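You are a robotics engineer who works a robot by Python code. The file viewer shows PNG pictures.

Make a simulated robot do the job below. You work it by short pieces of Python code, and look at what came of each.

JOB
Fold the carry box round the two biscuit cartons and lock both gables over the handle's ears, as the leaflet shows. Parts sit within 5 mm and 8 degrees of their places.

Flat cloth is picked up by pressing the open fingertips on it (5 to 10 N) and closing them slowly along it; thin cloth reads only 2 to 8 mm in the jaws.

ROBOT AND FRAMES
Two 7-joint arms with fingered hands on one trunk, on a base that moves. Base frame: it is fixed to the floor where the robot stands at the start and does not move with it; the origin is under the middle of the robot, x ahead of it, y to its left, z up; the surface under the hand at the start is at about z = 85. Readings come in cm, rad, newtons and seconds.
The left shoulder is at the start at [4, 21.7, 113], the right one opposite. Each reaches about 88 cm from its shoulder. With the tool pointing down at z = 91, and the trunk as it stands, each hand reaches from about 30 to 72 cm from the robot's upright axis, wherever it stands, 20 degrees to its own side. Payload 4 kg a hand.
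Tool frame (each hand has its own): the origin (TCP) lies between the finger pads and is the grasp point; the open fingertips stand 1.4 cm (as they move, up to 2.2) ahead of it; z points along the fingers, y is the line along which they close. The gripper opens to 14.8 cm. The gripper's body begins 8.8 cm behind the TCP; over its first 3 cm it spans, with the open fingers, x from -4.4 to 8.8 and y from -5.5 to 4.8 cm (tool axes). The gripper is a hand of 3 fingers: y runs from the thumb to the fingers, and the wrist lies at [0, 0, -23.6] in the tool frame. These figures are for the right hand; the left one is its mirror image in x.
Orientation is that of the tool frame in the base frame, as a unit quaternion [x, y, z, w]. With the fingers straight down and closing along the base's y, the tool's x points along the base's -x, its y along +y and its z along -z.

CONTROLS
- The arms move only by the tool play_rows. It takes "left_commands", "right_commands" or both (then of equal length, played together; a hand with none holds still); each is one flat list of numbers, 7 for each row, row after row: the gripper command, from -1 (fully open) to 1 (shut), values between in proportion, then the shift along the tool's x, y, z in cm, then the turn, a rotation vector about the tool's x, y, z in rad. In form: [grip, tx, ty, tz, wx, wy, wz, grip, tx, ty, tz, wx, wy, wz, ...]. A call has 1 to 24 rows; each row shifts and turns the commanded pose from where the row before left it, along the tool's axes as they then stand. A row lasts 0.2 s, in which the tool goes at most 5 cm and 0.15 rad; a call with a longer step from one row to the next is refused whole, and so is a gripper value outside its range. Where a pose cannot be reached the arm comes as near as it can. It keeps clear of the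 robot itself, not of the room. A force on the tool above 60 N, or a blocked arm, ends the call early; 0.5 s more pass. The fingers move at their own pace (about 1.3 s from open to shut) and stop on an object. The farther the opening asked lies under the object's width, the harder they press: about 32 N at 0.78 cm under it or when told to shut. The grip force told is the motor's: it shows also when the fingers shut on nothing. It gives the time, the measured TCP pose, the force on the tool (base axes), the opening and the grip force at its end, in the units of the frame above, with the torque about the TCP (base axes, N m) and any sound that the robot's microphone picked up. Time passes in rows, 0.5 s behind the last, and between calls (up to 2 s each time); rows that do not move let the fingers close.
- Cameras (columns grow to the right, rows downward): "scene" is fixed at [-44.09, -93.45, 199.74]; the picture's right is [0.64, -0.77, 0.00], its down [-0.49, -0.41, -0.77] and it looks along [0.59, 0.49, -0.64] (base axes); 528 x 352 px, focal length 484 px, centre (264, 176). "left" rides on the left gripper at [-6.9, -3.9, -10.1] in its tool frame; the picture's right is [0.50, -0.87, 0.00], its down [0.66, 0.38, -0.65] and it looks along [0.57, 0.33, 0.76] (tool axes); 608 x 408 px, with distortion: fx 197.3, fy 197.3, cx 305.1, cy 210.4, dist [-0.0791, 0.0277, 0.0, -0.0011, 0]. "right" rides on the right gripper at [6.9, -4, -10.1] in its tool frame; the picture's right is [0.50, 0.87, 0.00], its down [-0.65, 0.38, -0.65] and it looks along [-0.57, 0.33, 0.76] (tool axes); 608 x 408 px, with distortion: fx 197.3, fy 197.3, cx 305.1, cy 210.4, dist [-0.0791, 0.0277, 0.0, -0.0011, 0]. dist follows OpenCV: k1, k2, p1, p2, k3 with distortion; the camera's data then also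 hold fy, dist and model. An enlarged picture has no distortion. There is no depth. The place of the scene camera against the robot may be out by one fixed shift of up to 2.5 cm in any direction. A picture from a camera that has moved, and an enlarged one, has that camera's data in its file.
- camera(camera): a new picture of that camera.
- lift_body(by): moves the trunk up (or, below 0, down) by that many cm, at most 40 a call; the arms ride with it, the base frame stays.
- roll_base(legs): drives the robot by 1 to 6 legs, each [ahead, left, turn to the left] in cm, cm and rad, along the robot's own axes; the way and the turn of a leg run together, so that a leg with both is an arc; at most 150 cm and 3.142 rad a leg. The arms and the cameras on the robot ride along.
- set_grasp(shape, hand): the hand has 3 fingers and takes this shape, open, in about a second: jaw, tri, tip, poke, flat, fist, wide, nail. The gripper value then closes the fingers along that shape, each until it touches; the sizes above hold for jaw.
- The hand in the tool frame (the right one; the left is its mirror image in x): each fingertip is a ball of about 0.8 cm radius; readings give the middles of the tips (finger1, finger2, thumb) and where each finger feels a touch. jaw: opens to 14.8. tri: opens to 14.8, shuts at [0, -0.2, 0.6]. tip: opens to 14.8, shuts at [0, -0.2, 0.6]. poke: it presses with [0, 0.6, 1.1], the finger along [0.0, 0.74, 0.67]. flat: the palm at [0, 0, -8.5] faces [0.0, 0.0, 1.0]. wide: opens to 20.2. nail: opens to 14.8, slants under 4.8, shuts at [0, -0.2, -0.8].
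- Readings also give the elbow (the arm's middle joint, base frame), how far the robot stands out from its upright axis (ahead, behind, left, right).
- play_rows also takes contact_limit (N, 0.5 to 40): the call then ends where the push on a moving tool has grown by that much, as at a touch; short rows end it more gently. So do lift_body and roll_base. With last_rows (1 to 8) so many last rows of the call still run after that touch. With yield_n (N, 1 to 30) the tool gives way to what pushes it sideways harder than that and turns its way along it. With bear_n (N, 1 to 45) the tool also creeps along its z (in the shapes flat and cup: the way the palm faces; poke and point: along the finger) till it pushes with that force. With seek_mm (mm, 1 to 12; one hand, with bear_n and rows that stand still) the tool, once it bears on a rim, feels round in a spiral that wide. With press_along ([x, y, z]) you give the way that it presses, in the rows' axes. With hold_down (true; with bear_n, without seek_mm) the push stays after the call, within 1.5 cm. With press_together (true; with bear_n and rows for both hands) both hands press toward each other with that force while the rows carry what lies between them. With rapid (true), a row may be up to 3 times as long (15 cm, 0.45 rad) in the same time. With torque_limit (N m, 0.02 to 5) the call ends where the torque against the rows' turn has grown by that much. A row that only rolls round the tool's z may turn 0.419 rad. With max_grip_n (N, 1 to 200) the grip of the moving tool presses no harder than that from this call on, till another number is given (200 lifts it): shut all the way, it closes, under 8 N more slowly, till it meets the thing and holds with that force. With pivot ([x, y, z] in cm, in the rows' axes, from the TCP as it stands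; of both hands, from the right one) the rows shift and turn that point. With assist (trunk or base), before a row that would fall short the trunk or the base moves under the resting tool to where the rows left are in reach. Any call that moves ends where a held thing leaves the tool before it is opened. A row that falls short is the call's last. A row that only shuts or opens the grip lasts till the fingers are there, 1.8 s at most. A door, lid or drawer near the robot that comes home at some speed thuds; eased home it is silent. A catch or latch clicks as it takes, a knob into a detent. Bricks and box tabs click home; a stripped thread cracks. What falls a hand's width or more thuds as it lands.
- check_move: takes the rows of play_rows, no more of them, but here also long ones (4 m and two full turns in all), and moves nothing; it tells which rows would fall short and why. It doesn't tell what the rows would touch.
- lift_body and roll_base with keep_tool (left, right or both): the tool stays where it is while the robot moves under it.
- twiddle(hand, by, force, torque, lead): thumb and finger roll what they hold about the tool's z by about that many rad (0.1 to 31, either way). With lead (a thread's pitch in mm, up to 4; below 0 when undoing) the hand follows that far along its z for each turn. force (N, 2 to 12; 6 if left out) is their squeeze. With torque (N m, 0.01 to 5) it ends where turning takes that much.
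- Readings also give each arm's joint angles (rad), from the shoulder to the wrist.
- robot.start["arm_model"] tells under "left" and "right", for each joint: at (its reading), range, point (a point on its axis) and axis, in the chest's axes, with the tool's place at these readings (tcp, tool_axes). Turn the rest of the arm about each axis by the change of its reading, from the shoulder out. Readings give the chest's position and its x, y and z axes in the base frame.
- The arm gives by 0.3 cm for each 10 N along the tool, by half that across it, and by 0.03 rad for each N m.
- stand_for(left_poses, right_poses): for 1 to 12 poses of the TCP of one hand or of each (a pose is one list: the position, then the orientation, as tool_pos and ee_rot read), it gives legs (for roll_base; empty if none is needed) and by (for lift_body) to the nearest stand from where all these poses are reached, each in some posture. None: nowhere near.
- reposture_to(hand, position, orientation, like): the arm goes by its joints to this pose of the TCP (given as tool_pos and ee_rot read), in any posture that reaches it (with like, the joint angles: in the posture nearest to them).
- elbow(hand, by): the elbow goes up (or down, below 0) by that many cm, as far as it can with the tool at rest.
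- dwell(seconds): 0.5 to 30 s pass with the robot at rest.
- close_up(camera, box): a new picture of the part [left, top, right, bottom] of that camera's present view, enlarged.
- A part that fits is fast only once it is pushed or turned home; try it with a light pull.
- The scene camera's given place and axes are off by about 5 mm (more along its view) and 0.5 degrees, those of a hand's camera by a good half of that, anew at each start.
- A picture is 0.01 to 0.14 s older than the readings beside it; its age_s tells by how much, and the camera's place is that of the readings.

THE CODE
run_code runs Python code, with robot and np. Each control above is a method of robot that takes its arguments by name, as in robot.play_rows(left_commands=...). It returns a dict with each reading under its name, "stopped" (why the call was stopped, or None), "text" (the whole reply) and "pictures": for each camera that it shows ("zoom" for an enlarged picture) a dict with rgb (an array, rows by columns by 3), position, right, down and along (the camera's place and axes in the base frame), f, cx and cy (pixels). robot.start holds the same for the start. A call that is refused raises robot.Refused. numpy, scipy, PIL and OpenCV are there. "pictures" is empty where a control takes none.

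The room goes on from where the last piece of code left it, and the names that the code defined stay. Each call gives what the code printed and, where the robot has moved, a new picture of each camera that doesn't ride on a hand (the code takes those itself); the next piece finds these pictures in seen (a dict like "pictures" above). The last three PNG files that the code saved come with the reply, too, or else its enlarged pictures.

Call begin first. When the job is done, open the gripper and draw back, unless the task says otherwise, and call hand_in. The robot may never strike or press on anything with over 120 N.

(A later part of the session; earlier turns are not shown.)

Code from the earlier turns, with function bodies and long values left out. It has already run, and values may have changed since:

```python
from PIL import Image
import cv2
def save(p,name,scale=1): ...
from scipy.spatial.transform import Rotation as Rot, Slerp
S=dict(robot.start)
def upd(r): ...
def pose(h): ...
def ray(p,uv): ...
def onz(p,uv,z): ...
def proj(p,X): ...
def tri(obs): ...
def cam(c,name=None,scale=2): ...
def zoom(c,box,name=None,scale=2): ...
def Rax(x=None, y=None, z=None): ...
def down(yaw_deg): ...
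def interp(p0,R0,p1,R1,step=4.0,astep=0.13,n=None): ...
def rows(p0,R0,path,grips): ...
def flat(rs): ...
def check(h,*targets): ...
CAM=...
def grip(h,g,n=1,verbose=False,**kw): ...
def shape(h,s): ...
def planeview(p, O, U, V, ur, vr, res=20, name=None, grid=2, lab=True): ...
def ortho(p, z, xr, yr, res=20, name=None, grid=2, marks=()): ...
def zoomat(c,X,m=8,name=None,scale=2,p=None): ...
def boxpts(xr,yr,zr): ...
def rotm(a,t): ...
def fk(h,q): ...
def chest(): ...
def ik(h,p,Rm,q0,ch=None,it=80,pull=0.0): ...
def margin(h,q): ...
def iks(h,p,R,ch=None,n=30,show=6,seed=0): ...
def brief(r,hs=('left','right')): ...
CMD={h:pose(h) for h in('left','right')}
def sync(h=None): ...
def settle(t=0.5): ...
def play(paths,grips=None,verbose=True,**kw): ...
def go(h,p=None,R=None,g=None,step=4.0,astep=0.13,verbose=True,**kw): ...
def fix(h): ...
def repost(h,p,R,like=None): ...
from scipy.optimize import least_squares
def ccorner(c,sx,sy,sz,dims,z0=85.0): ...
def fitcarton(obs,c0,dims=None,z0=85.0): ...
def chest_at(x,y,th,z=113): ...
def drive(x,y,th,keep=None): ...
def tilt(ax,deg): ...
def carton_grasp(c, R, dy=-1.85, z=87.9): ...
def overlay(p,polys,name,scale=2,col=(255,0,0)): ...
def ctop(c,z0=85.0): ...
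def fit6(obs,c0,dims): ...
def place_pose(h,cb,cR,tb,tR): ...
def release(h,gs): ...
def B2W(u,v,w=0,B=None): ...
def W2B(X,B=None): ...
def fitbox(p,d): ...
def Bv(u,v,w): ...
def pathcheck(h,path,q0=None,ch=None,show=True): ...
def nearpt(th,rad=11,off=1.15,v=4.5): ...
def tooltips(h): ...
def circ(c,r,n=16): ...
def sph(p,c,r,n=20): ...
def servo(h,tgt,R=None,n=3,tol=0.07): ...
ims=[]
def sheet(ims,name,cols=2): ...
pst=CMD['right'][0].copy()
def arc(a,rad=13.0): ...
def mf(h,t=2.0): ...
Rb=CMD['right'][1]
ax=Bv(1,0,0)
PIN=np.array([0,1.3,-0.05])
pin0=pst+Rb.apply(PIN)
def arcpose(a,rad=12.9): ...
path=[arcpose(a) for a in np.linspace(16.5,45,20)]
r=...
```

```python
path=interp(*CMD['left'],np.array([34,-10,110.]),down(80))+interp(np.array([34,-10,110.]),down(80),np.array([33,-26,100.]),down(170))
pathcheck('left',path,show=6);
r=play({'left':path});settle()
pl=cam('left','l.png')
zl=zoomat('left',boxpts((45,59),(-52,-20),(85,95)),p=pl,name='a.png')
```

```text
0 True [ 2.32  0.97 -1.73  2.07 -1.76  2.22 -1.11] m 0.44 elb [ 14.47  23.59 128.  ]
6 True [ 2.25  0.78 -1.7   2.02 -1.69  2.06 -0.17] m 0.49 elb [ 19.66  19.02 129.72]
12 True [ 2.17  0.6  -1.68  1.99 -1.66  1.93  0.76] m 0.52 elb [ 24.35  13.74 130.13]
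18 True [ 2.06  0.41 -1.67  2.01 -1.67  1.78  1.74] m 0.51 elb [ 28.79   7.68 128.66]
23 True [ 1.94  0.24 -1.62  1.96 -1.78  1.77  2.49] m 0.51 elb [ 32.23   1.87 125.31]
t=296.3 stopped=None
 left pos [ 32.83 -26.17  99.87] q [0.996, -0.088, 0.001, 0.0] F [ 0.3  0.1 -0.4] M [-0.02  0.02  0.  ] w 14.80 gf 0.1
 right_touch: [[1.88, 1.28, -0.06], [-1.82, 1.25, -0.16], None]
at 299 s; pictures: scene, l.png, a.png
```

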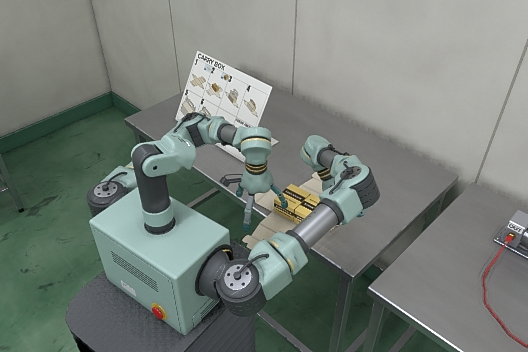

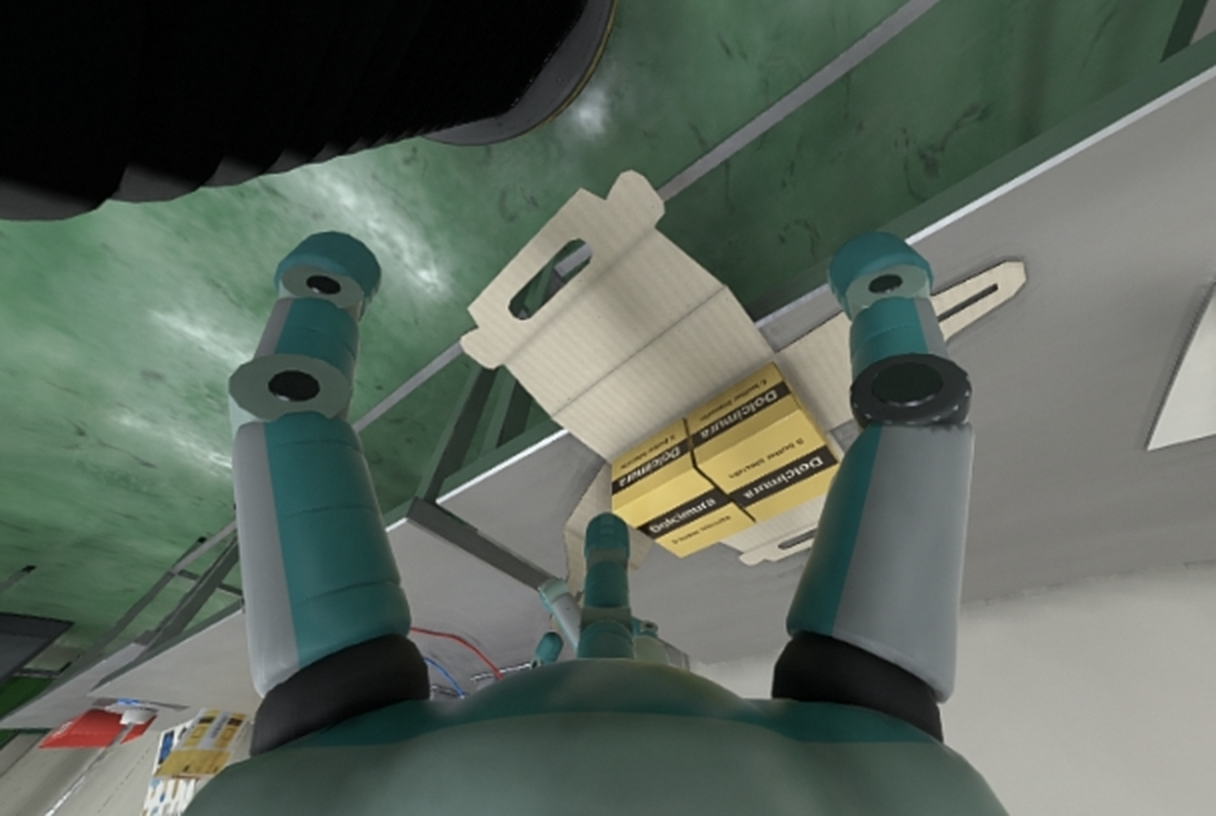

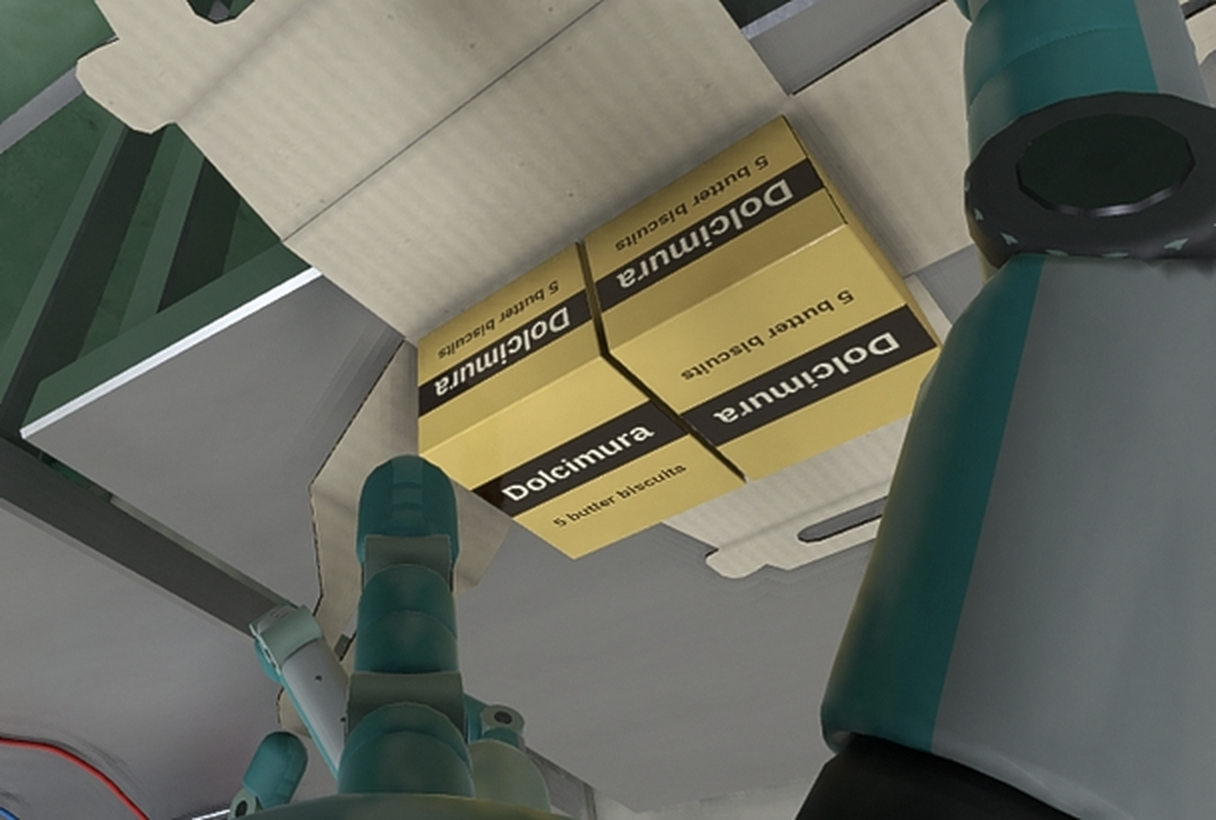

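```python
def upright(p,target,fov=30,name=None,W=1000,H=750):
    o=np.array(p['position'],float);al=np.array(target,float)-o;al/=np.linalg.norm(al)
    ri=np.cross(al,[0,0,1]);ri/=np.linalg.norm(ri);dn=np.cross(al,ri)
    f=W/2/np.tan(np.radians(fov/2));uu,vv=np.meshgrid((np.arange(W)+0.5-W/2)/f,(np.arange(H)+0.5-H/2)/f)
    X=o+10*(al+uu[...,None]*ri+vv[...,None]*dn)
    uv=proj(p,X.reshape(-1,3)).reshape(H,W,2).astype(np.float32)
    im=cv2.remap(np.asarray(p['rgb']).astype(np.uint8),uv[...,0]-0.5,uv[...,1]-0.5,cv2.INTER_CUBIC)
    q=dict(rgb=im,position=o,right=ri,down=dn,along=al,f=f,cx=W/2,cy=H/2)
    if name: Image.fromarray(im).save(name)
    return q
def view(c,target,size=14,name=None,W=1000,H=750,bright=True):
    p=cam(c);target=np.array(target,float);d=np.linalg.norm(target-p['position'])
    z=zoomat(c,sph(p,target,size),m=2,p=p)
    q=upright(z,target,2*np.degrees(np.arctan(size/d)),None,W,H)
    if bright:
        m=np.percentile(q['rgb'],99);q['rgb']=np.clip(q['rgb']*min(2.0,235/max(m,1)),0,255).astype(np.uint8)
    if name: Image.fromarray(q['rgb']).save(name)
    return q
def aim(h,campos,target,Rhint,offdeg=20):
    # tool pose that puts the camera at campos with the target in the clear part of the view
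    c=CAM[h];a=np.radians(offdeg);d=c['along']*np.cos(a)-c['down']*np.sin(a);d/=np.linalg.norm(d)
    t=np.array(target,float)-campos;t/=np.linalg.norm(t);d0=Rhint.apply(d)
    ax=np.cross(d0,t);R=Rot.from_rotvec(ax/np.linalg.norm(ax)*np.arccos(d0@t))*Rhint
    return np.array(campos)-R.apply(c['p']),R
p,R=aim('left',np.array([26,-30,104.]),B2W(0,-14,3),down(185),8);print(p,R.apply([0,0,1]))
pathcheck('left',interp(*CMD['left'],p,R),show=3);
```

```text
[ 36.6  -35.33  99.1 ] [ 0.43 -0.24 -0.87]
0 True [ 1.8   0.23 -1.49  2.02 -2.01  1.89  2.59] m 0.41 elb [ 33.79   1.32 121.79]
3 True [ 1.65  0.13 -1.38  2.11 -2.48  2.    2.83] m 0.17 elb [ 35.16  -2.12 116.64]
4 True [ 1.61  0.09 -1.38  2.14 -2.63  2.04  2.9 ] m 0.10 elb [ 35.37  -3.61 115.39]
at 299 s; pictures: none, as the robot has not moved
```

```python
q0=view('left',B2W(0,-12,3),14,'a.png')
r=grip('right',0.3,verbose=True);r=settle(1.0)
q1=view('left',B2W(0,-12,3),14,'b.png')
q2=view('right',B2W(0,-16,2),10,'c.png')
```

```text
t=305.1 stopped=None
 right pos [ 52.71 -47.93  94.92] q [-0.017, 0.94, -0.34, 0.009] F [-0.1  0.3  0.5] M [0.04 0.   0.  ] w 5.10 gf 0.1
[[2.98, 1.76, -0.59], [-2.87, 1.66, -0.61], [-0.01, -3.4, -0.68]]
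at 306 s; pictures: scene, a.png, b.png, c.png
```

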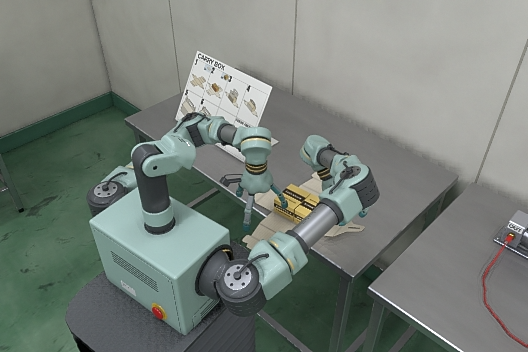

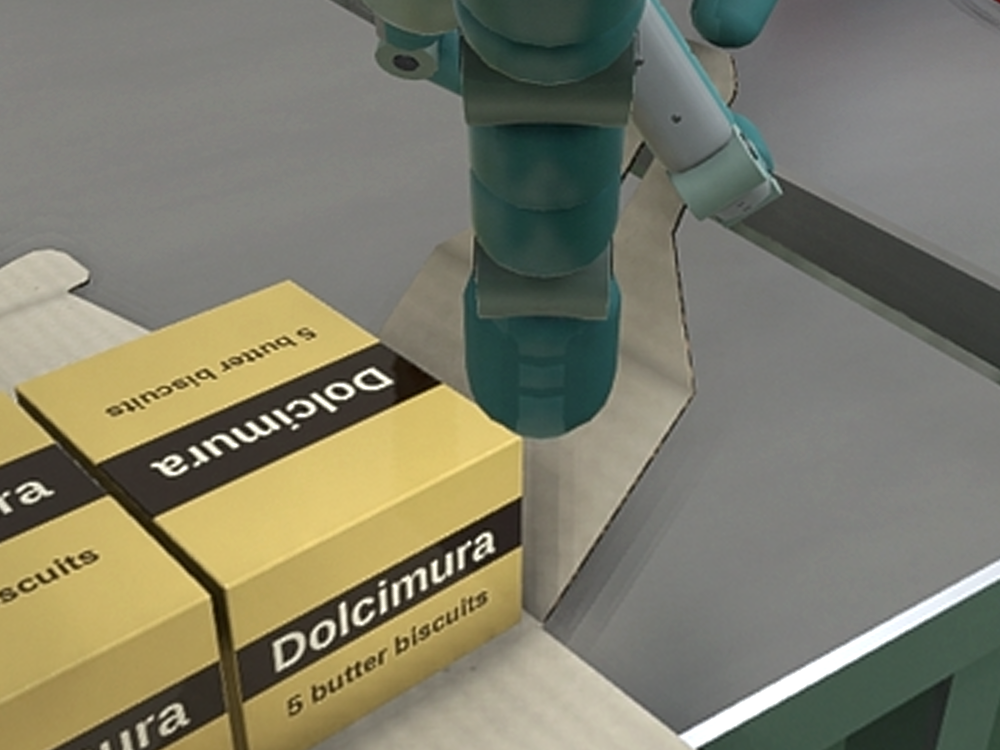

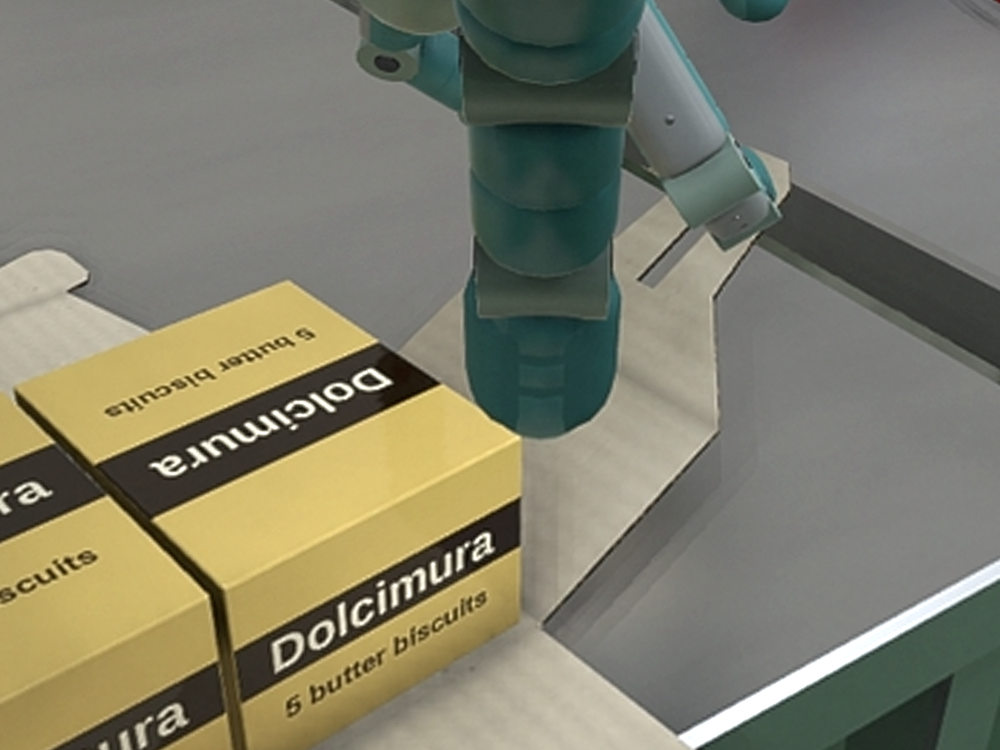

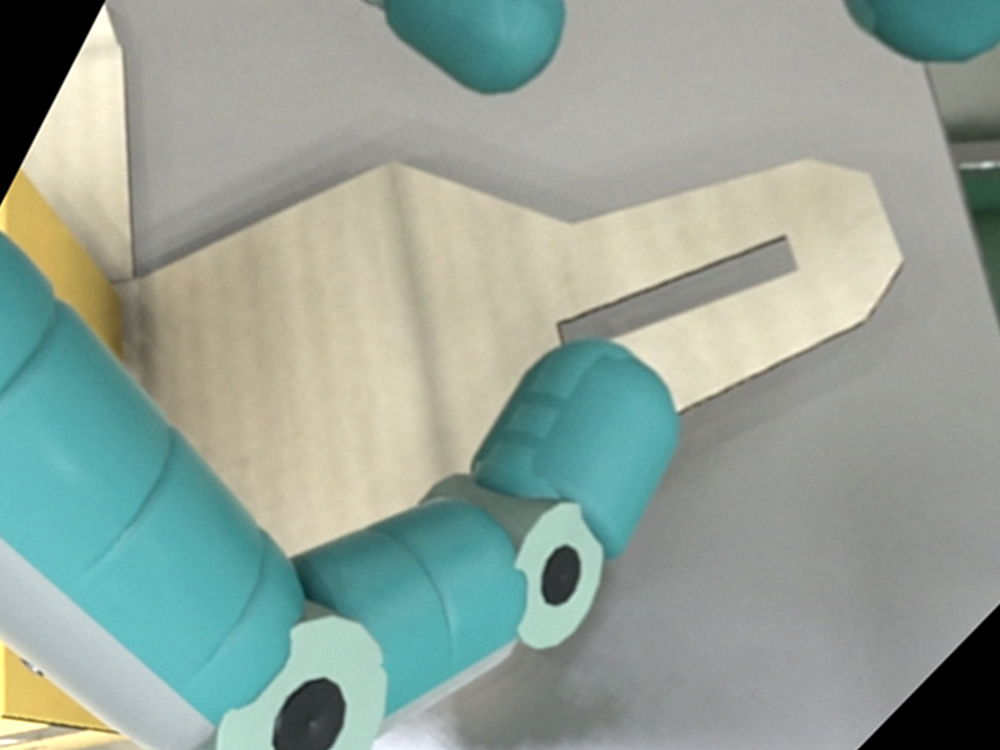

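```python
B0=np.array([52.24,-29.88,np.radians(2.45)])
for uv in [(156,598),(160,596),(196,357),(158,348),(144,328),(141,256),(155,226),(176,216),(237,231),(258,173),(693,152),(719,209),(780,188),(803,197),(817,226),(819,298),(806,319),(771,332),(829,568),(833,570),(362,235),(591,224),(623,258),(595,293),(336,271)]:
    print(W2B([79-uv[1]/40,-17-uv[0]/40],B0)[:2],end=' ')
print()
for uv in [(256,208),(277,731),(615,194),(636,716),(791,341),(801,553),(1003,362),(1007,514),(1044,395),(1047,477),(759,432),(760,465),(968,423),(969,456),(264,208),(286,731)]:
    print(W2B([62-uv[1]/50,-33-uv[0]/50],B0)[:2],end=' ')
A_,Bh,Eh=5.22,8.48,8.58;LW,LR,LE=7.0,6.0,7.02
ST=dict(x=52.0,y=-29.2,th=0.045,n1=0,n2=0,n3=0,f1=0,f2=0,f3=0,l1=0,l2=0,r1=0,r2=0)
def P_(side,k,t,s,st=None,off=0.0):
    # side n/f/l/r, panel k (0 base,1..3), t across, s from the panel's hinge, off toward the inner face
    st=st or ST
    if side in 'nf': L=[LW,LR];d0=A_
    else: L=[LE];d0=Eh
    d,w,a=d0,0.0,0.0
    for i in range(1,k+1):
        a+=np.radians(st[side+str(i)]);l=s if i==k else L[i-1]
        d+=l*np.cos(a);w+=l*np.sin(a)
    d-=off*np.sin(a);w+=off*np.cos(a)
    u,v={'f':(d,t),'n':(-d,t),'l':(t,d),'r':(t,-d)}[side]
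    return B2W(u,v,w-0.05,[st['x'],st['y'],st['th']])
HOUT=[(7.2,0),(8.12,0.27),(8.45,0.78),(8.45,2.57),(8.08,3.3),(7.53,3.53),(6.03,3.1),(5.45,4.53)]
GOUT=[(5.2,0),(2.12,3.4),(1.53,7.6),(0.81,8.4)]
def polys(st=None):
    st=st or ST;out=[]
    mir=lambda L:L+[(-a,b) for a,b in L[::-1]]+L[:1]
    for s in 'nf':
        out.append([P_(s,1,t,l,st) for t,l in mir([(Bh,0),(Bh,LW)])])
        out.append([P_(s,2,t,l,st) for t,l in mir([(8.38,0),(7.2,LR)])])
        out.append([P_(s,3,t,l,st) for t,l in mir(HOUT)])
        out.append([P_(s,3,t,l,st) for t,l in mir([(2.85,1.15),(3.58,2.0),(2.85,2.88)])])
    for s in 'lr':
        out.append([P_(s,1,t,l,st) for t,l in mir([(5.2,0),(5.2,LE)])])
        out.append([P_(s,2,t,l,st) for t,l in mir(GOUT)])
        out.append([P_(s,2,t,l,st) for t,l in mir([(0.32,2.72),(0.32,6.9)])])
    return out
def fitst(obs,free,st=None,sc=1,prior=None):
    st=dict(st or ST)
    def f(x):
        st.update(zip(free,x))
        e=[proj(p,P_(*m,st))[0]-np.array(uv)/sc for p,m,uv in obs]
        if prior: e.append([(st[k]-v[0])*v[1] for k,v in prior.items()])
        return np.concatenate(e)
    s=least_squares(f,[st[k] for k in free]);st.update(zip(free,map(float,s.x)))
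    print({k:round(np.degrees(st[k]) if k=='th' else st[k],2) for k in free},'rms %.2f'%np.sqrt(np.mean(s.fun**2)));return st
print()
s0=fitst([(q0,('r',1,-5.2,0),(543,624)),(q0,('r',1,-5.2,LE),(694,392)),(q0,('r',1,5.2,LE),(437,244)),(q0,('r',2,-2.12,3.4),(673,233)),(q0,('r',2,-1.53,7.6),(735,85))],['x','y','r1','r2'])
s1=fitst([(q1,('r',1,-5.2,0),(540,626)),(q1,('r',1,-5.2,LE),(719,432)),(q1,('r',2,-2.12,3.4),(714,299)),(q1,('r',2,-1.53,7.6),(790,192))],['x','y','r1','r2'])
s2=fitst([(q2,('r',1,5.2,0),(133,281)),(q2,('r',1,5.2,LE),(394,161)),(q2,('r',2,2.12,3.4),(575,222)),(q2,('r',2,1.53,7.6),(808,159)),(q2,('r',2,-1.53,7.6),(865,320)),(q2,('r',2,0.81,8.4),(868,174)),(q2,('r',2,-0.81,8.4),(902,259))],['x','y','th','r1','r2'])
```

```text
[12.18  8.47] [12.23  8.36] [18.16  7.21] [18.43  8.15] [18.94  8.48] [20.74  8.48] [21.48  8.09] [21.7   7.56] [21.26  6.05] [22.69  5.47] [22.75 -5.42] [21.3  -6.01] [21.76 -7.56] [21.51 -8.12] [20.77 -8.44] [18.97 -8.41] [18.46 -8.07] [18.17 -7.18] [12.21 -8.37] [12.16 -8.47] [21.03  2.93] [21.06 -2.8 ] [20.18 -3.56] [19.33 -2.82] [20.16  3.62] 
[ 5.24 -8.47] [-5.23 -8.44] [  5.22 -15.66] [ -5.23 -15.63] [  2.13 -19.05] [ -2.12 -19.07] [  1.53 -23.27] [ -1.51 -23.22] [  0.83 -24.06] [ -0.81 -24.05] [  0.34 -18.33] [ -0.32 -18.32] [  0.34 -22.52] [ -0.32 -22.51] [ 5.24 -8.63] [-5.23 -8.62] 
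{'x': 51.63, 'y': -29.57, 'r1': 43.09, 'r2': 6.26} rms 0.69
{'x': 51.62, 'y': -29.49, 'r1': 25.42, 'r2': 1.71} rms 0.35
{'x': 51.87, 'y': -29.5, 'th': np.float64(2.62), 'r1': 24.75, 'r2': 0.94} rms 1.27
at 306 s; pictures: none, as the robot has not moved
```

```python
ST.update(x=51.75,y=-29.5,th=np.radians(2.6),r1=25,r2=1.3);BOX=np.array([ST['x'],ST['y'],ST['th']])
r=go('right',CMD['right'][0]+[0,0,10],step=2.5)
r=shape('right','jaw')
r=go('right',[48,-52,112],down(-20))
r=go('left',[42,-16,108],down(182.6))
r=drive(-12,-28,0.05)
Rh=down(182.6);ph=B2W(0,15,1.5)
pathcheck('left',interp(*CMD['left'],ph+[0,0,8],Rh)+[(ph,Rh)],show=4);
Rn=Rax(z=Bv(1,0,-1),y=Bv(1,0,1));TH=np.array([0,-4.48,0.58])
def flappt(side,a,rad,off,v=0):
    t=np.radians(a);d=A_+rad*np.cos(t)+off*np.sin(t);w=rad*np.sin(t)-off*np.cos(t)-0.1
    return B2W(d if side=='f' else -d,v,w)
p1=flappt('n',0,20.5,2.0)-Rn.apply(TH);p2=flappt('n',0,16.2,2.0)-Rn.apply(TH)
path=interp(*CMD['right'],p1+[0,0,12],Rn)+interp(p1+[0,0,12],Rn,p1,Rn)+interp(p1,Rn,p2,Rn)+[(flappt('n',a,16.2,1.0)-Rn.apply(TH),Rn) for a in range(0,100,10)]
pathcheck('right',path,show=3);
check('right',(p1+[0,0,12],Rn),(p1,Rn),(p2,Rn),path[-5],path[-1])
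```

```text
t=307.5 stopped=None
 right pos [ 52.56 -47.95 104.89] q [-0.018, 0.94, -0.34, 0.009] F [0.2 0.1 0.2] M [ 0.02 -0.01  0.02] w 5.10 gf 0.1
t=310.5 stopped=None
 right pos [ 48.08 -52.13 111.9 ] q [0.172, 0.985, 0.0, 0.0] F [ 0.4  0.3 -1.2] M [0.03 0.02 0.02] w 14.70 gf 0.0
t=311.9 stopped=None
 left pos [ 42.01 -15.91 107.98] q [1.0, 0.023, 0.0, 0.0] F [-0.5 -0.5  0.2] M [-0.01  0.04  0.03] w 14.80 gf 0.1
t=313.8 stopped=None
 left pos [ 34.51 -16.19 107.94] q [1.0, 0.025, -0.001, -0.001] F [1.  0.7 0.1] M [0.01 0.01 0.01] w 14.80 gf 0.0
 right pos [ 40.53 -52.34 111.72] q [0.17, 0.985, 0.001, -0.001] F [ 1.2 -0.4 -0.3] M [-0.01  0.   -0.02] w 14.70 gf 0.1
[-11.95, -27.94, 0.056] [60.1, 27.6, 40.8, 51.1]
0 True [ 2.02  0.41 -1.74  1.59 -1.79  1.93  2.08] m 0.81 elb [ 21.82   7.45 127.89]
4 True [ 1.81  0.25 -1.83  1.08 -1.84  1.82  1.79] m 0.65 elb [ 25.88   1.88 121.32]
6 True [ 1.61  0.18 -1.81  0.89 -1.9   1.69  1.74] m 0.58 elb [ 27.21  -0.53 114.13]
0 True [ 2.13  0.76 -1.77  1.62 -1.88  2.06  2.22] m 0.78 elb [ 19.03 -71.13 127.97]
3 True [ 1.76  0.8  -1.26  2.02 -2.21  2.12  2.89] m 0.11 elb [ 21.47 -72.11 119.48]
6 False [ 1.4   0.58 -0.91  2.36 -2.86  2.68  3.  ] m 0.00 elb [ 26.06 -65.54 109.78]
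7 False [ 1.39  0.53 -0.95  2.45 -2.86  2.75  3.  ] m 0.00 elb [ 26.78 -63.85 109.27]
8 False [ 1.4   0.48 -1.01  2.51 -2.86  2.83  3.  ] m 0.00 elb [ 27.48 -62.12 109.26]
9 False [ 1.41  0.42 -1.06  2.51 -2.86  2.86  3.  ] m 0.00 elb [ 28.2  -59.98 109.23]
10 False [ 1.41  0.36 -1.12  2.51 -2.86  2.86  3.  ] m 0.00 elb [ 28.79 -57.72 109.15]
11 False [ 1.29  0.39 -1.12  2.51 -2.86  2.86  3.  ] m 0.00 elb [ 27.76 -58.93 105.13]
12 False [ 1.14  0.44 -1.12  2.51 -2.86  2.75  3.  ] m 0.00 elb [ 25.67 -60.61 100.26]
13 False [ 0.96  0.49 -1.11  2.51 -2.86  2.58  3.  ] m 0.00 elb [ 22.25 -62.64  95.17]
14 False [ 0.94  0.51 -1.1   2.51 -2.86  2.51  3.  ] m 0.00 elb [ 21.72 -63.2   94.77]
15 False [ 0.92  0.52 -1.09  2.51 -2.86  2.44  3.  ] m 0.00 elb [ 21.28 -63.6   94.41]
16 False [ 0.96  0.51 -1.1   2.51 -2.86  2.48  3.  ] m 0.00 elb [ 22.18 -63.26  95.53]
17 False [ 1.08  0.48 -1.11  2.51 -2.86  2.57  3.  ] m 0.00 elb [ 24.36 -62.27  98.73]
18 False [ 1.18  0.46 -1.12  2.51 -2.86  2.64  3.  ] m 0.00 elb [ 25.91 -61.5  101.71]
19 False [ 1.26  0.45 -1.12  2.51 -2.86  2.67  3.  ] m 0.00 elb [ 26.88 -61.05 104.28]
20 False [ 1.31  0.43 -1.09  2.45 -2.86  2.67  3.  ] m 0.00 elb [ 27.5  -60.45 105.98]
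21 False [ 1.35  0.42 -1.07  2.37 -2.86  2.64  3.  ] m 0.00 elb [ 27.9  -59.96 107.19]
22 False [ 1.37  0.41 -1.05  2.29 -2.86  2.59  3.  ] m 0.00 elb [ 28.16 -59.49 107.95]
23 False [ 1.38  0.39 -1.04  2.19 -2.86  2.53  3.  ] m 0.00 elb [ 28.37 -58.97 108.35]
24 False [ 1.38  0.37 -1.02  2.09 -2.86  2.45  3.  ] m 0.00 elb [ 28.55 -58.35 108.44]
25 False [ 1.38  0.35 -1.01  1.98 -2.86  2.36  3.  ] m 0.00 elb [ 28.7  -57.6  108.26]
right hand would fall short: row 1, 2, 3, 4, 5 (row 1: joint 5, 7 at its end (1 is at the shoulder); short by 11.9 cm and 0.593 rad; another posture of the arm reaches the last pose; with assist the robot looks for a place from which the rows are in reach)
right fingertips at the last pose, as now bent (base frame): [[51.3, -22.5, 107.3], [51.9, -36.6, 107.3], [42.9, -29.8, 98.6]]
at 314 s; pictures: scene
```

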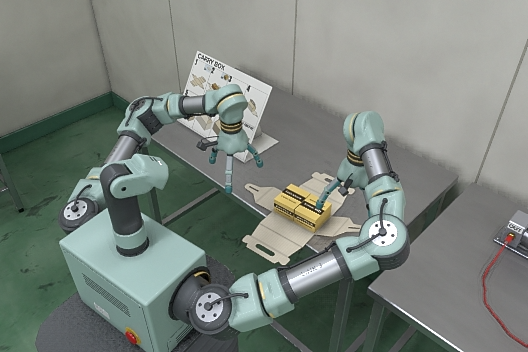

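```python
def lean(R,toward,deg):
    # tilt so that the fingers point more along the horizontal direction 'toward'
    t=np.array(toward,float);ax=np.cross([0,0,-1],t);return Rot.from_rotvec(ax/np.linalg.norm(ax)*np.radians(deg))*R
F1=np.array([3.92,2.24,0.6])
for deg in (45,38):
    Rn=lean(down(32.6),Bv(1,0,0),deg);print(Rn.apply(F1),Rn.apply([0,0,1]))
    p1=flappt('n',0,20.5,2.0)-Rn.apply(F1);p2=flappt('n',0,16.2,2.0)-Rn.apply(F1)
    path=interp(*CMD['right'],p1+[0,0,12],Rn)+interp(p1+[0,0,12],Rn,p1,Rn)+interp(p1,Rn,p2,Rn)+[(flappt('n',a,16.2,1.0)-Rn.apply(F1),Rn) for a in range(0,100,10)]
    pathcheck('right',path,show=4);
    check('right',(p1+[0,0,12],Rn),(p1,Rn),(p2,Rn),path[-5],path[-1])
```

```text
[-2.76 -0.15 -3.62] [ 0.71  0.03 -0.71]
0 True [ 2.17  0.73 -1.82  1.64 -1.9   2.06  2.06] m 0.74 elb [ 19.18 -70.12 129.13]
4 True [ 2.05  0.65 -1.69  2.17 -2.17  1.92  2.41] m 0.34 elb [ 22.   -67.45 127.44]
8 True [ 1.97  0.32 -1.78  2.5  -2.65  2.04  2.66] m 0.02 elb [ 26.82 -56.14 126.76]
9 False [ 1.98  0.19 -1.86  2.51 -2.78  2.08  2.73] m 0.00 elb [ 27.3  -51.65 127.07]
10 False [ 1.96  0.12 -2.03  2.51 -2.86  2.01  2.88] m 0.00 elb [ 27.79 -49.25 125.99]
11 False [ 1.93  0.03 -2.19  2.51 -2.86  1.94  3.  ] m 0.00 elb [ 28.08 -46.33 124.77]
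12 False [ 1.86 -0.01 -2.29  2.48 -2.86  1.94  3.  ] m 0.00 elb [ 28.76 -44.74 121.73]
13 False [ 1.87  0.03 -2.31  2.43 -2.86  1.85  3.  ] m 0.00 elb [ 28.8  -46.18 122.19]
14 False [ 1.88  0.06 -2.32  2.36 -2.86  1.76  3.  ] m 0.00 elb [ 28.8  -47.36 122.56]
15 False [ 1.9   0.07 -2.3   2.37 -2.86  1.76  3.  ] m 0.00 elb [ 28.6  -47.68 123.36]
16 False [ 1.96  0.1  -2.24  2.39 -2.86  1.74  3.  ] m 0.00 elb [ 27.9  -48.68 125.67]
17 False [ 1.93  0.19 -2.09  2.39 -2.86  1.83  2.81] m 0.00 elb [ 28.07 -51.95 124.91]
20 True [ 1.97  0.33 -1.87  2.26 -2.69  1.81  2.49] m 0.17 elb [ 26.88 -56.68 126.32]
24 True [ 2.    0.34 -1.87  1.87 -2.49  1.55  2.24] m 0.37 elb [ 26.38 -57.24 127.26]
right hand would fall short: row 1, 2, 3 (row 1: joint 4 at its end (1 is at the shoulder); short by 1.2 cm and 0.052 rad; another posture of the arm reaches the last pose; with assist the robot looks for a place from which the rows are in reach)
right fingertips at the last pose, as now bent (base frame): [[43.0, -29.8, 98.7], [51.3, -22.3, 107.4], [51.9, -36.5, 107.4]]
[-3.18 -0.16 -3.25] [ 0.62  0.03 -0.79]
0 True [ 2.16  0.72 -1.82  1.64 -1.89  2.06  2.06] m 0.75 elb [ 19.3  -70.03 129.05]
4 True [ 2.03  0.62 -1.69  2.17 -2.15  1.89  2.39] m 0.35 elb [ 22.68 -66.63 127.09]
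8 True [ 1.94  0.27 -1.78  2.46 -2.63  1.99  2.62] m 0.05 elb [ 27.53 -54.4  125.69]
11 False [ 1.85  0.09 -2.22  2.42 -2.86  1.77  3.  ] m 0.00 elb [ 29.08 -48.39 121.58]
12 False [ 1.84  0.14 -2.21  2.36 -2.86  1.72  2.94] m 0.00 elb [ 29.17 -50.15 121.19]
13 False [ 1.8   0.2  -2.16  2.3  -2.86  1.71  2.83] m 0.00 elb [ 29.34 -52.21 119.84]
14 False [ 1.78  0.23 -2.1   2.31 -2.86  1.76  2.76] m 0.00 elb [ 29.31 -53.09 119.52]
16 True [ 1.81  0.3  -1.91  2.32 -2.77  1.87  2.56] m 0.09 elb [ 28.68 -55.65 120.93]
20 True [ 1.98  0.36 -1.82  2.08 -2.46  1.68  2.32] m 0.40 elb [ 26.43 -57.85 126.77]
23 True [ 2.    0.33 -1.85  1.76 -2.32  1.52  2.11] m 0.55 elb [ 26.47 -56.8  127.28]
every row is in reach
right fingertips at the last pose, as now bent (base frame): [[42.7, -29.8, 99.1], [52.0, -22.3, 106.6], [52.6, -36.5, 106.6]]
at 314 s; pictures: scene
```

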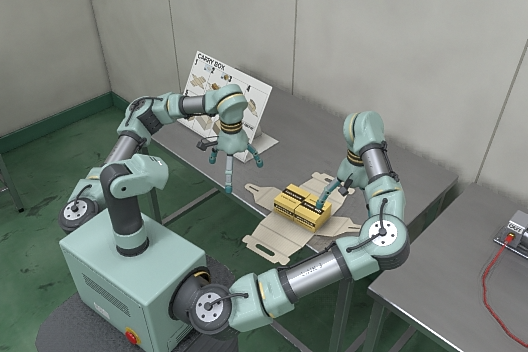

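```python
ch=chest_at(-12,-23,-0.25)
Rn=lean(down(32.6),Bv(1,0,0),40);F1=np.array([2.86,1.65,0.6])
p1=flappt('n',0,20.0,2.0)-Rn.apply(F1);p2=flappt('n',0,16.2,2.0)-Rn.apply(F1)
path=interp(*CMD['right'],p1+[0,0,12],Rn)+interp(p1+[0,0,12],Rn,p1,Rn)+interp(p1,Rn,p2,Rn)+[(flappt('n',a,16.2,1.0)-Rn.apply(F1),Rn) for a in range(0,100,10)]
o=pathcheck('right',path,ch=ch,show=4);o2=pathcheck('left',[(ph,Rh)],ch=ch)
if all(x[0] for x in o+o2):
    r=drive(-12,-23,-0.25)
    r=go('left',ph+[0,0,9],Rh,g=0.25);settle()
    pl=cam('left');overlay(pl,polys(),'l.png')
```

```text
0 True [ 2.09  0.39 -1.83  1.3  -1.81  1.97  1.79] m 0.74 elb [ 13.49 -63.32 129.86]
4 True [ 2.01  0.42 -1.7   1.98 -2.1   1.7   2.23] m 0.53 elb [ 14.04 -64.47 127.51]
8 True [ 1.89  0.18 -1.77  2.38 -2.68  1.8   2.47] m 0.13 elb [ 19.23 -57.24 124.23]
10 False [ 1.84  0.09 -2.05  2.37 -2.86  1.69  2.71] m 0.00 elb [ 20.94 -54.35 121.55]
11 False [ 1.9  -0.05 -2.28  2.34 -2.86  1.51  3.  ] m 0.00 elb [ 21.44 -49.62 123.22]
12 False [ 1.81  0.05 -2.18  2.21 -2.86  1.5   2.79] m 0.00 elb [ 21.53 -53.2  120.23]
13 False [ 1.79  0.08 -2.12  2.22 -2.86  1.55  2.71] m 0.00 elb [ 21.36 -54.27 119.74]
14 False [ 1.74  0.15 -1.95  2.24 -2.86  1.68  2.51] m 0.00 elb [ 20.9  -56.67 118.16]
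16 True [ 1.82  0.19 -1.84  2.2  -2.7   1.67  2.4 ] m 0.16 elb [ 19.93 -57.61 121.39]
20 True [ 1.95  0.17 -1.79  1.87 -2.38  1.45  2.17] m 0.48 elb [ 18.68 -56.66 126.28]
22 True [ 1.95  0.11 -1.81  1.62 -2.26  1.34  2.02] m 0.51 elb [ 19.36 -54.63 126.23]
0 True [ 1.61  0.59 -1.76  1.3  -2.01  1.71  2.05] m 0.81 elb [ 32.7    6.19 114.  ]
at 314 s; pictures: none, as the robot has not moved
```

```python
def nearpath(Rn,v=0):
    p1=flappt('n',0,20.0,2.0,v)-Rn.apply(F1);p2=flappt('n',0,16.2,2.0,v)-Rn.apply(F1)
    return p1,p2,interp(*CMD['right'],p1+[0,0,12],Rn)+interp(p1+[0,0,12],Rn,p1,Rn)+interp(p1,Rn,p2,Rn)+[(flappt('n',a,16.2,1.0,v)-Rn.apply(F1),Rn) for a in range(0,100,10)]
for st in [(-12,-23,-0.25),(-12,-28,0.05),(-14,-20,-0.3)]:
  for az in (0,20,35):
    Rn=lean(down(32.6+az),Bv(np.cos(np.radians(az)),np.sin(np.radians(az)),0),40)
    o=pathcheck('right',nearpath(Rn)[2],ch=chest_at(*st),show=0);print(st,az,all(x[0] for x in o),'%.2f'%min(x[1] for x in o),o[-11][2])
```

```text
(-12, -23, -0.25) 0 False 0.00 [ 1.81  0.05 -2.18  2.21 -2.86  1.5   2.79]
(-12, -23, -0.25) 20 False 0.00 [ 1.63  0.29 -2.    2.23 -2.86  1.35  2.3 ]
(-12, -23, -0.25) 35 False 0.00 [ 1.34  0.45 -1.65  2.2  -2.78  1.32  1.67]
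(-12, -28, 0.05) 0 False 0.00 [ 1.86  0.1  -2.27  2.33 -2.86  1.66  3.  ]
(-12, -28, 0.05) 20 False 0.00 [ 1.9   0.21 -2.36  2.4  -2.86  1.4   2.88]
(-12, -28, 0.05) 35 False 0.00 [ 1.57  0.54 -1.96  2.38 -2.86  1.39  2.17]
(-14, -20, -0.3) 0 False 0.00 [ 1.74  0.14 -2.11  2.14 -2.86  1.45  2.6 ]
(-14, -20, -0.3) 20 False 0.00 [ 1.44  0.38 -1.76  2.15 -2.86  1.38  1.94]
(-14, -20, -0.3) 35 True 0.11 [ 1.34  0.47 -1.62  2.1  -2.65  1.2   1.55]
at 314 s; pictures: none, as the robot has not moved
```

```python
az=33;Rn=lean(down(32.6+az),Bv(np.cos(np.radians(az)),np.sin(np.radians(az)),0),40)
r=go('left',[40,-16,108],down(190),verbose=False)
r=drive(-14,-19,-0.32)
r=go('left',ph+[0,0,9],Rh,g=0.25);settle()
pl=cam('left');overlay(pl,polys(),'l.png')
p1,p2,path=nearpath(Rn,v=0)
check('right',(p1+[0,0,12],Rn),(p1,Rn),(p2,Rn),path[-5],path[-1])
```

```text
t=318.5 stopped=None
 left pos [ 38.64 -26.9  107.97] q [0.995, -0.103, 0.002, -0.001] F [0.  0.5 0.3] M [0.02 0.01 0.02] w 14.80 gf 0.1
 right pos [ 25.55 -61.34 111.8 ] q [0.353, 0.936, 0.002, 0.001] F [ 0.8  0.  -0.3] M [-0.02 -0.01  0.02] w 14.70 gf 0.1
[-13.81, -18.93, -0.323] [61.2, 27.6, 38.9, 51.1]
t=321.8 stopped=None
 left pos [ 51.06 -14.66  95.77] q [1.0, 0.023, 0.0, 0.0] F [0.4 0.4 0.3] M [-0.04 -0.02  0.02] w 5.44 gf 0.1
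every row is in reach
right fingertips at the last pose, as now bent (base frame): [[42.5, -32.0, 98.1], [46.0, -20.8, 105.9], [54.2, -32.4, 105.9]]
at 322 s; pictures: scene, l.png
```

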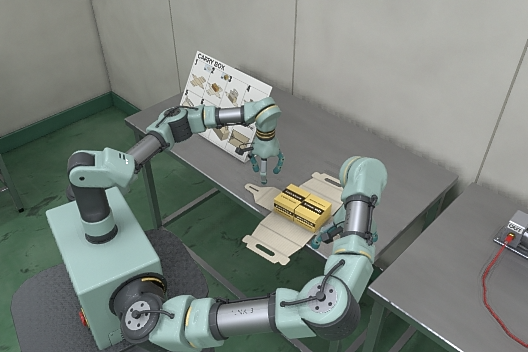

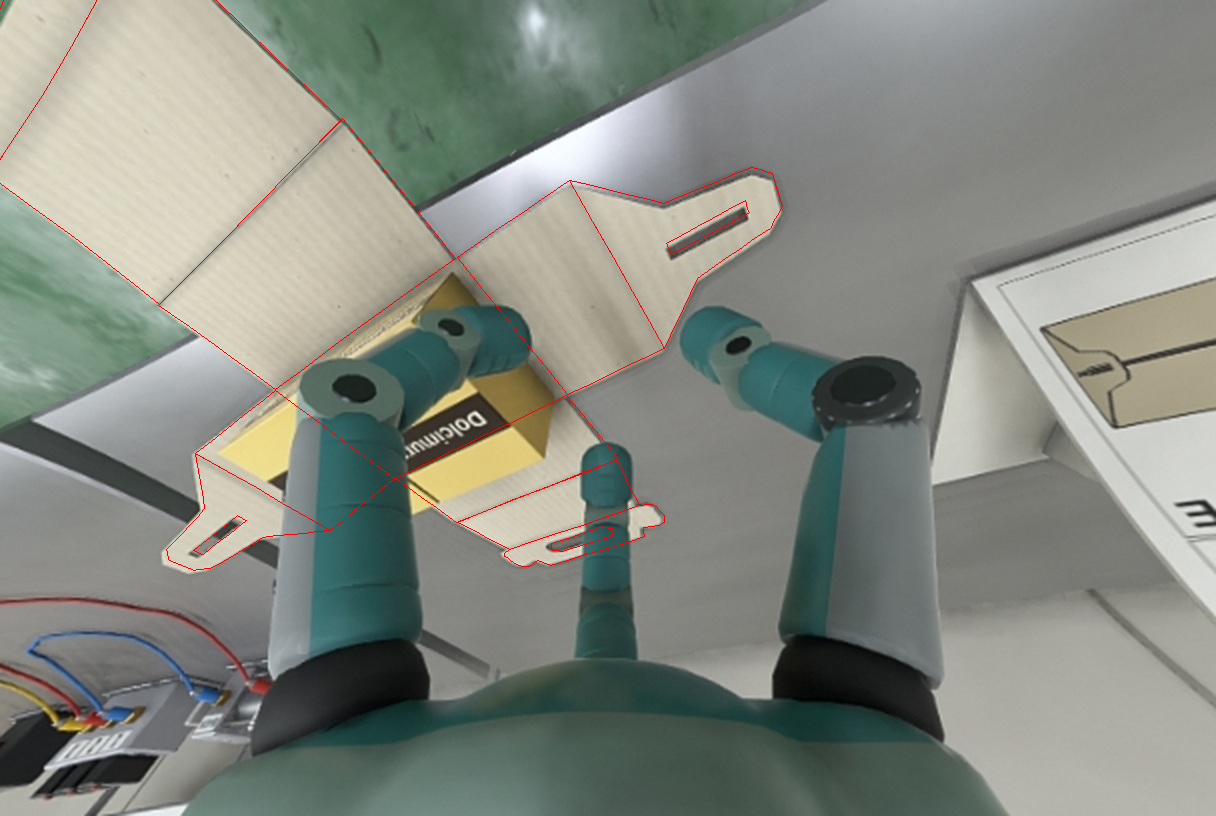

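```python
r=go('left',ph+[0,0,1],Rh,step=2)
r=go('left',ph+[0,0,-1],Rh,step=0.2,contact_limit=2)
r=play({'left':[CMD['left']]*6},bear_n=10,hold_down=True)
r=go('right',p1+[0,0,12],Rn,g=0.3)
r=go('right',p1,Rn,step=2);fix('right')
print(S['right_joint angles'],S['right_fingertips'],[W2B(t) for t in tooltips('right')],S['left_wrist_force'])
q=view('left',B2W(-20,0,0),12,'a.png')
q=view('scene',B2W(-15,0,3),18,'b.png')
pr=cam('right');overlay(pr,polys(),'r.png')
```

```text
t=323.6 stopped=None
 left pos [ 50.88 -14.53  87.73] q [1.0, 0.023, 0.0, 0.0] F [-0.6  0.1  0.5] M [0.02 0.   0.  ] w 5.44 gf 0.1
t=325.6 stopped=stopped in row 8 (left hand): the force on the tool changed by as much as was asked; the commanded pose now lies on the row's line, as far along as the tool got
 left pos [ 51.04 -14.65  86.68] q [1.0, 0.023, 0.0, 0.001] F [0.4 0.1 1.5] M [-0.02 -0.03  0.02] w 5.48 gf 0.0
 left_touch: [[-2.99, 1.73, 1.47], [2.96, 1.78, 1.5], None]
  ! stopped in row 8 (left hand): the force on the tool changed by as much as was asked; the commanded pose now lies on the row's line, as far along as the tool got
t=327.0 stopped=None
 left pos [ 51.04 -14.69  86.66] q [1.0, 0.024, 0.001, 0.002] F [-2.4  1.1 11.1] M [ 0.01  0.03 -0.01] w 5.53 gf 0.0
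 left_touch: [[-3.09, 1.69, 1.48], [3.04, 1.69, 1.46], [-0.23, -3.86, 1.46]]
t=331.6 stopped=None
 right pos [ 28.37 -29.05  97.65] q [-0.508, 0.791, 0.015, 0.341] F [0.7 0.1 0.2] M [ 0.    0.   -0.02] w 5.11 gf 0.0
 left_touch: [[-3.21, 1.64, 1.53], [3.09, 1.62, 1.44], [-0.2, -3.74, 1.51]]
t=333.4 stopped=None
 right pos [ 28.18 -29.18  85.63] q [-0.508, 0.791, 0.015, 0.341] F [0.1 0.4 0.8] M [-0.01  0.    0.  ] w 5.11 gf 0.1
 left_touch: [[-3.13, 1.56, 1.54], [3.17, 1.72, 1.48], None]
fix right [ 0.17 -0.23  0.01] -> [-0.16  0.   -0.02] 0.009368975749531544
[1.304, 0.504, -1.62, 2.231, -2.754, 1.292, 1.599] [[2.86, 1.72, 0.57], [-2.92, 1.69, 0.63], [-0.02, -3.42, 0.61]] [array([-25.14,   0.02,  -2.07]), array([-23.44,   4.53,   1.12]), array([-20.2 ,  -0.37,   1.12])] [-0.2, 1.5, 10.0]
at 335 s; pictures: scene, a.png, b.png, r.png
```

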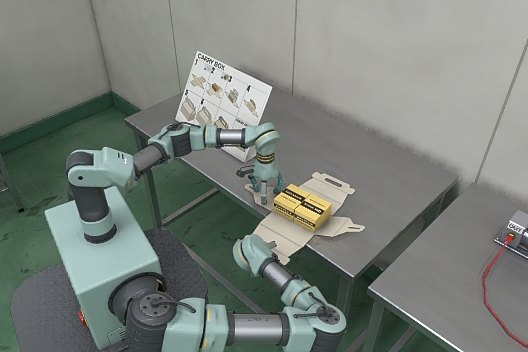

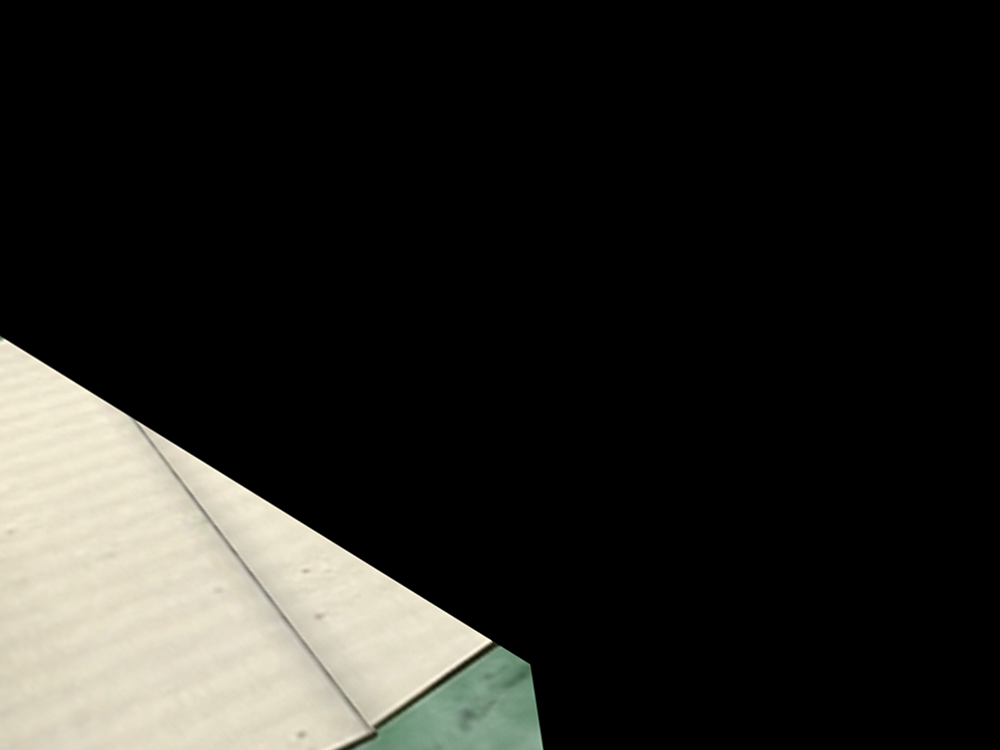

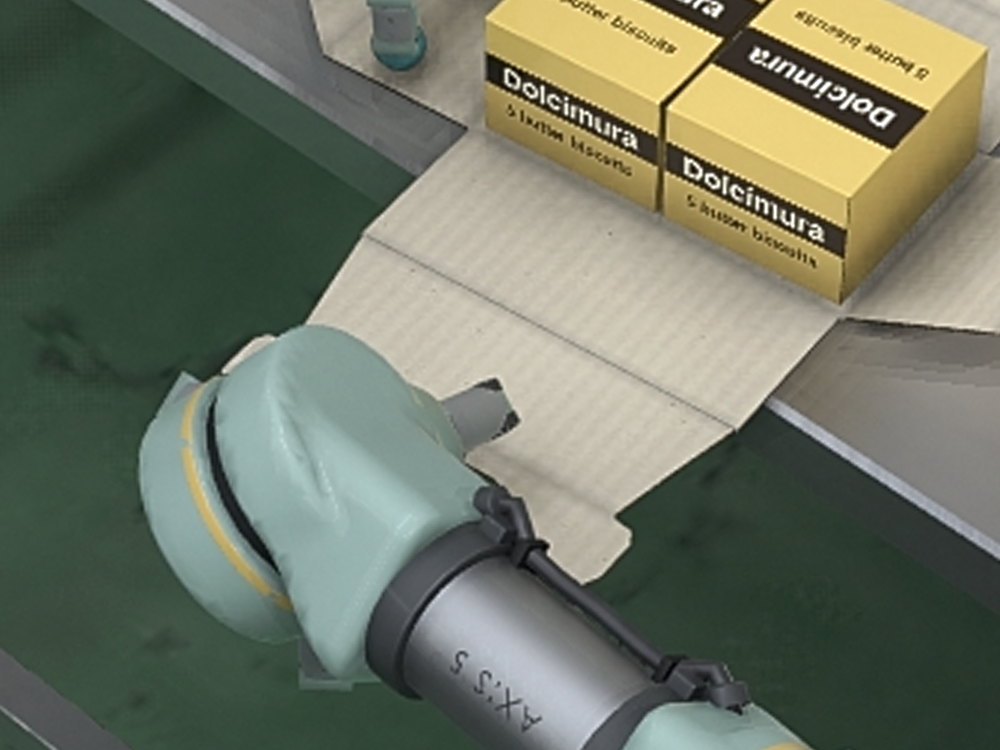

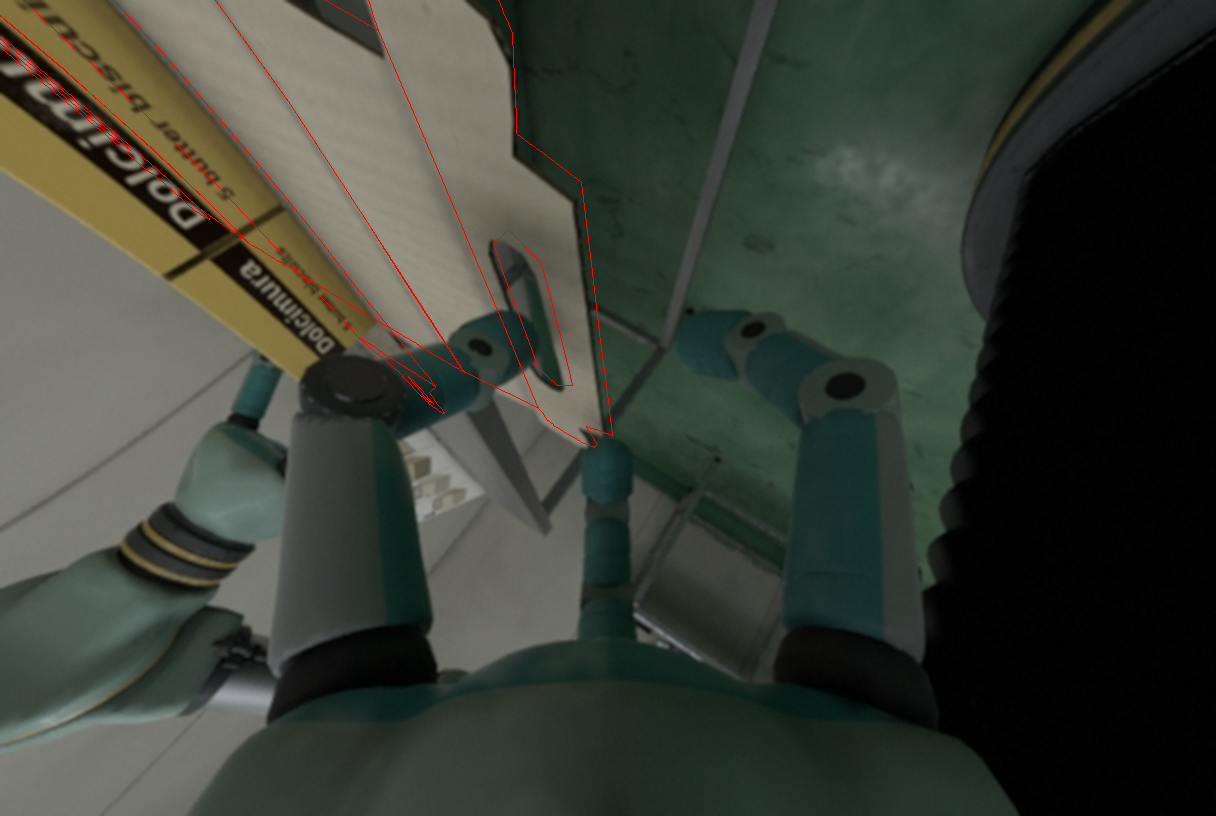

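```python
def hook(a,rad=16.2,off=1.0,v=0): return flappt('n',a,rad,off,v)-Rn.apply(F1)
r=go('right',hook(0,20,1.5),Rn,step=0.5,verbose=False)
r=go('right',hook(0,16.0,1.5),Rn,step=0.5)
pr=cam('right','a.png')
r=play({'right':[(hook(a,16.0,1.0),Rn) for a in np.arange(0,41,2.5)]});print(mf('right'),S['left_wrist_force'])
pr=cam('right','r.png')
pl=cam('left','l.png')
```

```text
t=338.0 stopped=None
 right pos [ 32.41 -29.04  86.09] q [-0.51, 0.789, 0.021, 0.341] F [ 0.  -0.4  0.2] M [0.03 0.03 0.02] w 5.11 gf 0.0
 left_touch: [[-3.18, 1.66, 1.52], [3.12, 1.68, 1.55], [-0.23, -3.93, 1.45]]
t=342.1 stopped=None
 right pos [ 35.59 -29.01  96.86] q [-0.51, 0.789, 0.021, 0.341] F [-0.9 -0.8 -1.2] M [ 0.01  0.02 -0.02] w 5.11 gf 0.1
 left_touch: [[-3.19, 1.62, 1.44], [3.11, 1.61, 1.5], [-0.23, -3.89, 1.45]]
 right_touch: [[2.45, 1.19, 0.45], None, None]
[-0.3   0.   -0.62] [0.2, 0.6, 10.5]
at 344 s; pictures: scene, a.png, r.png, l.png
```

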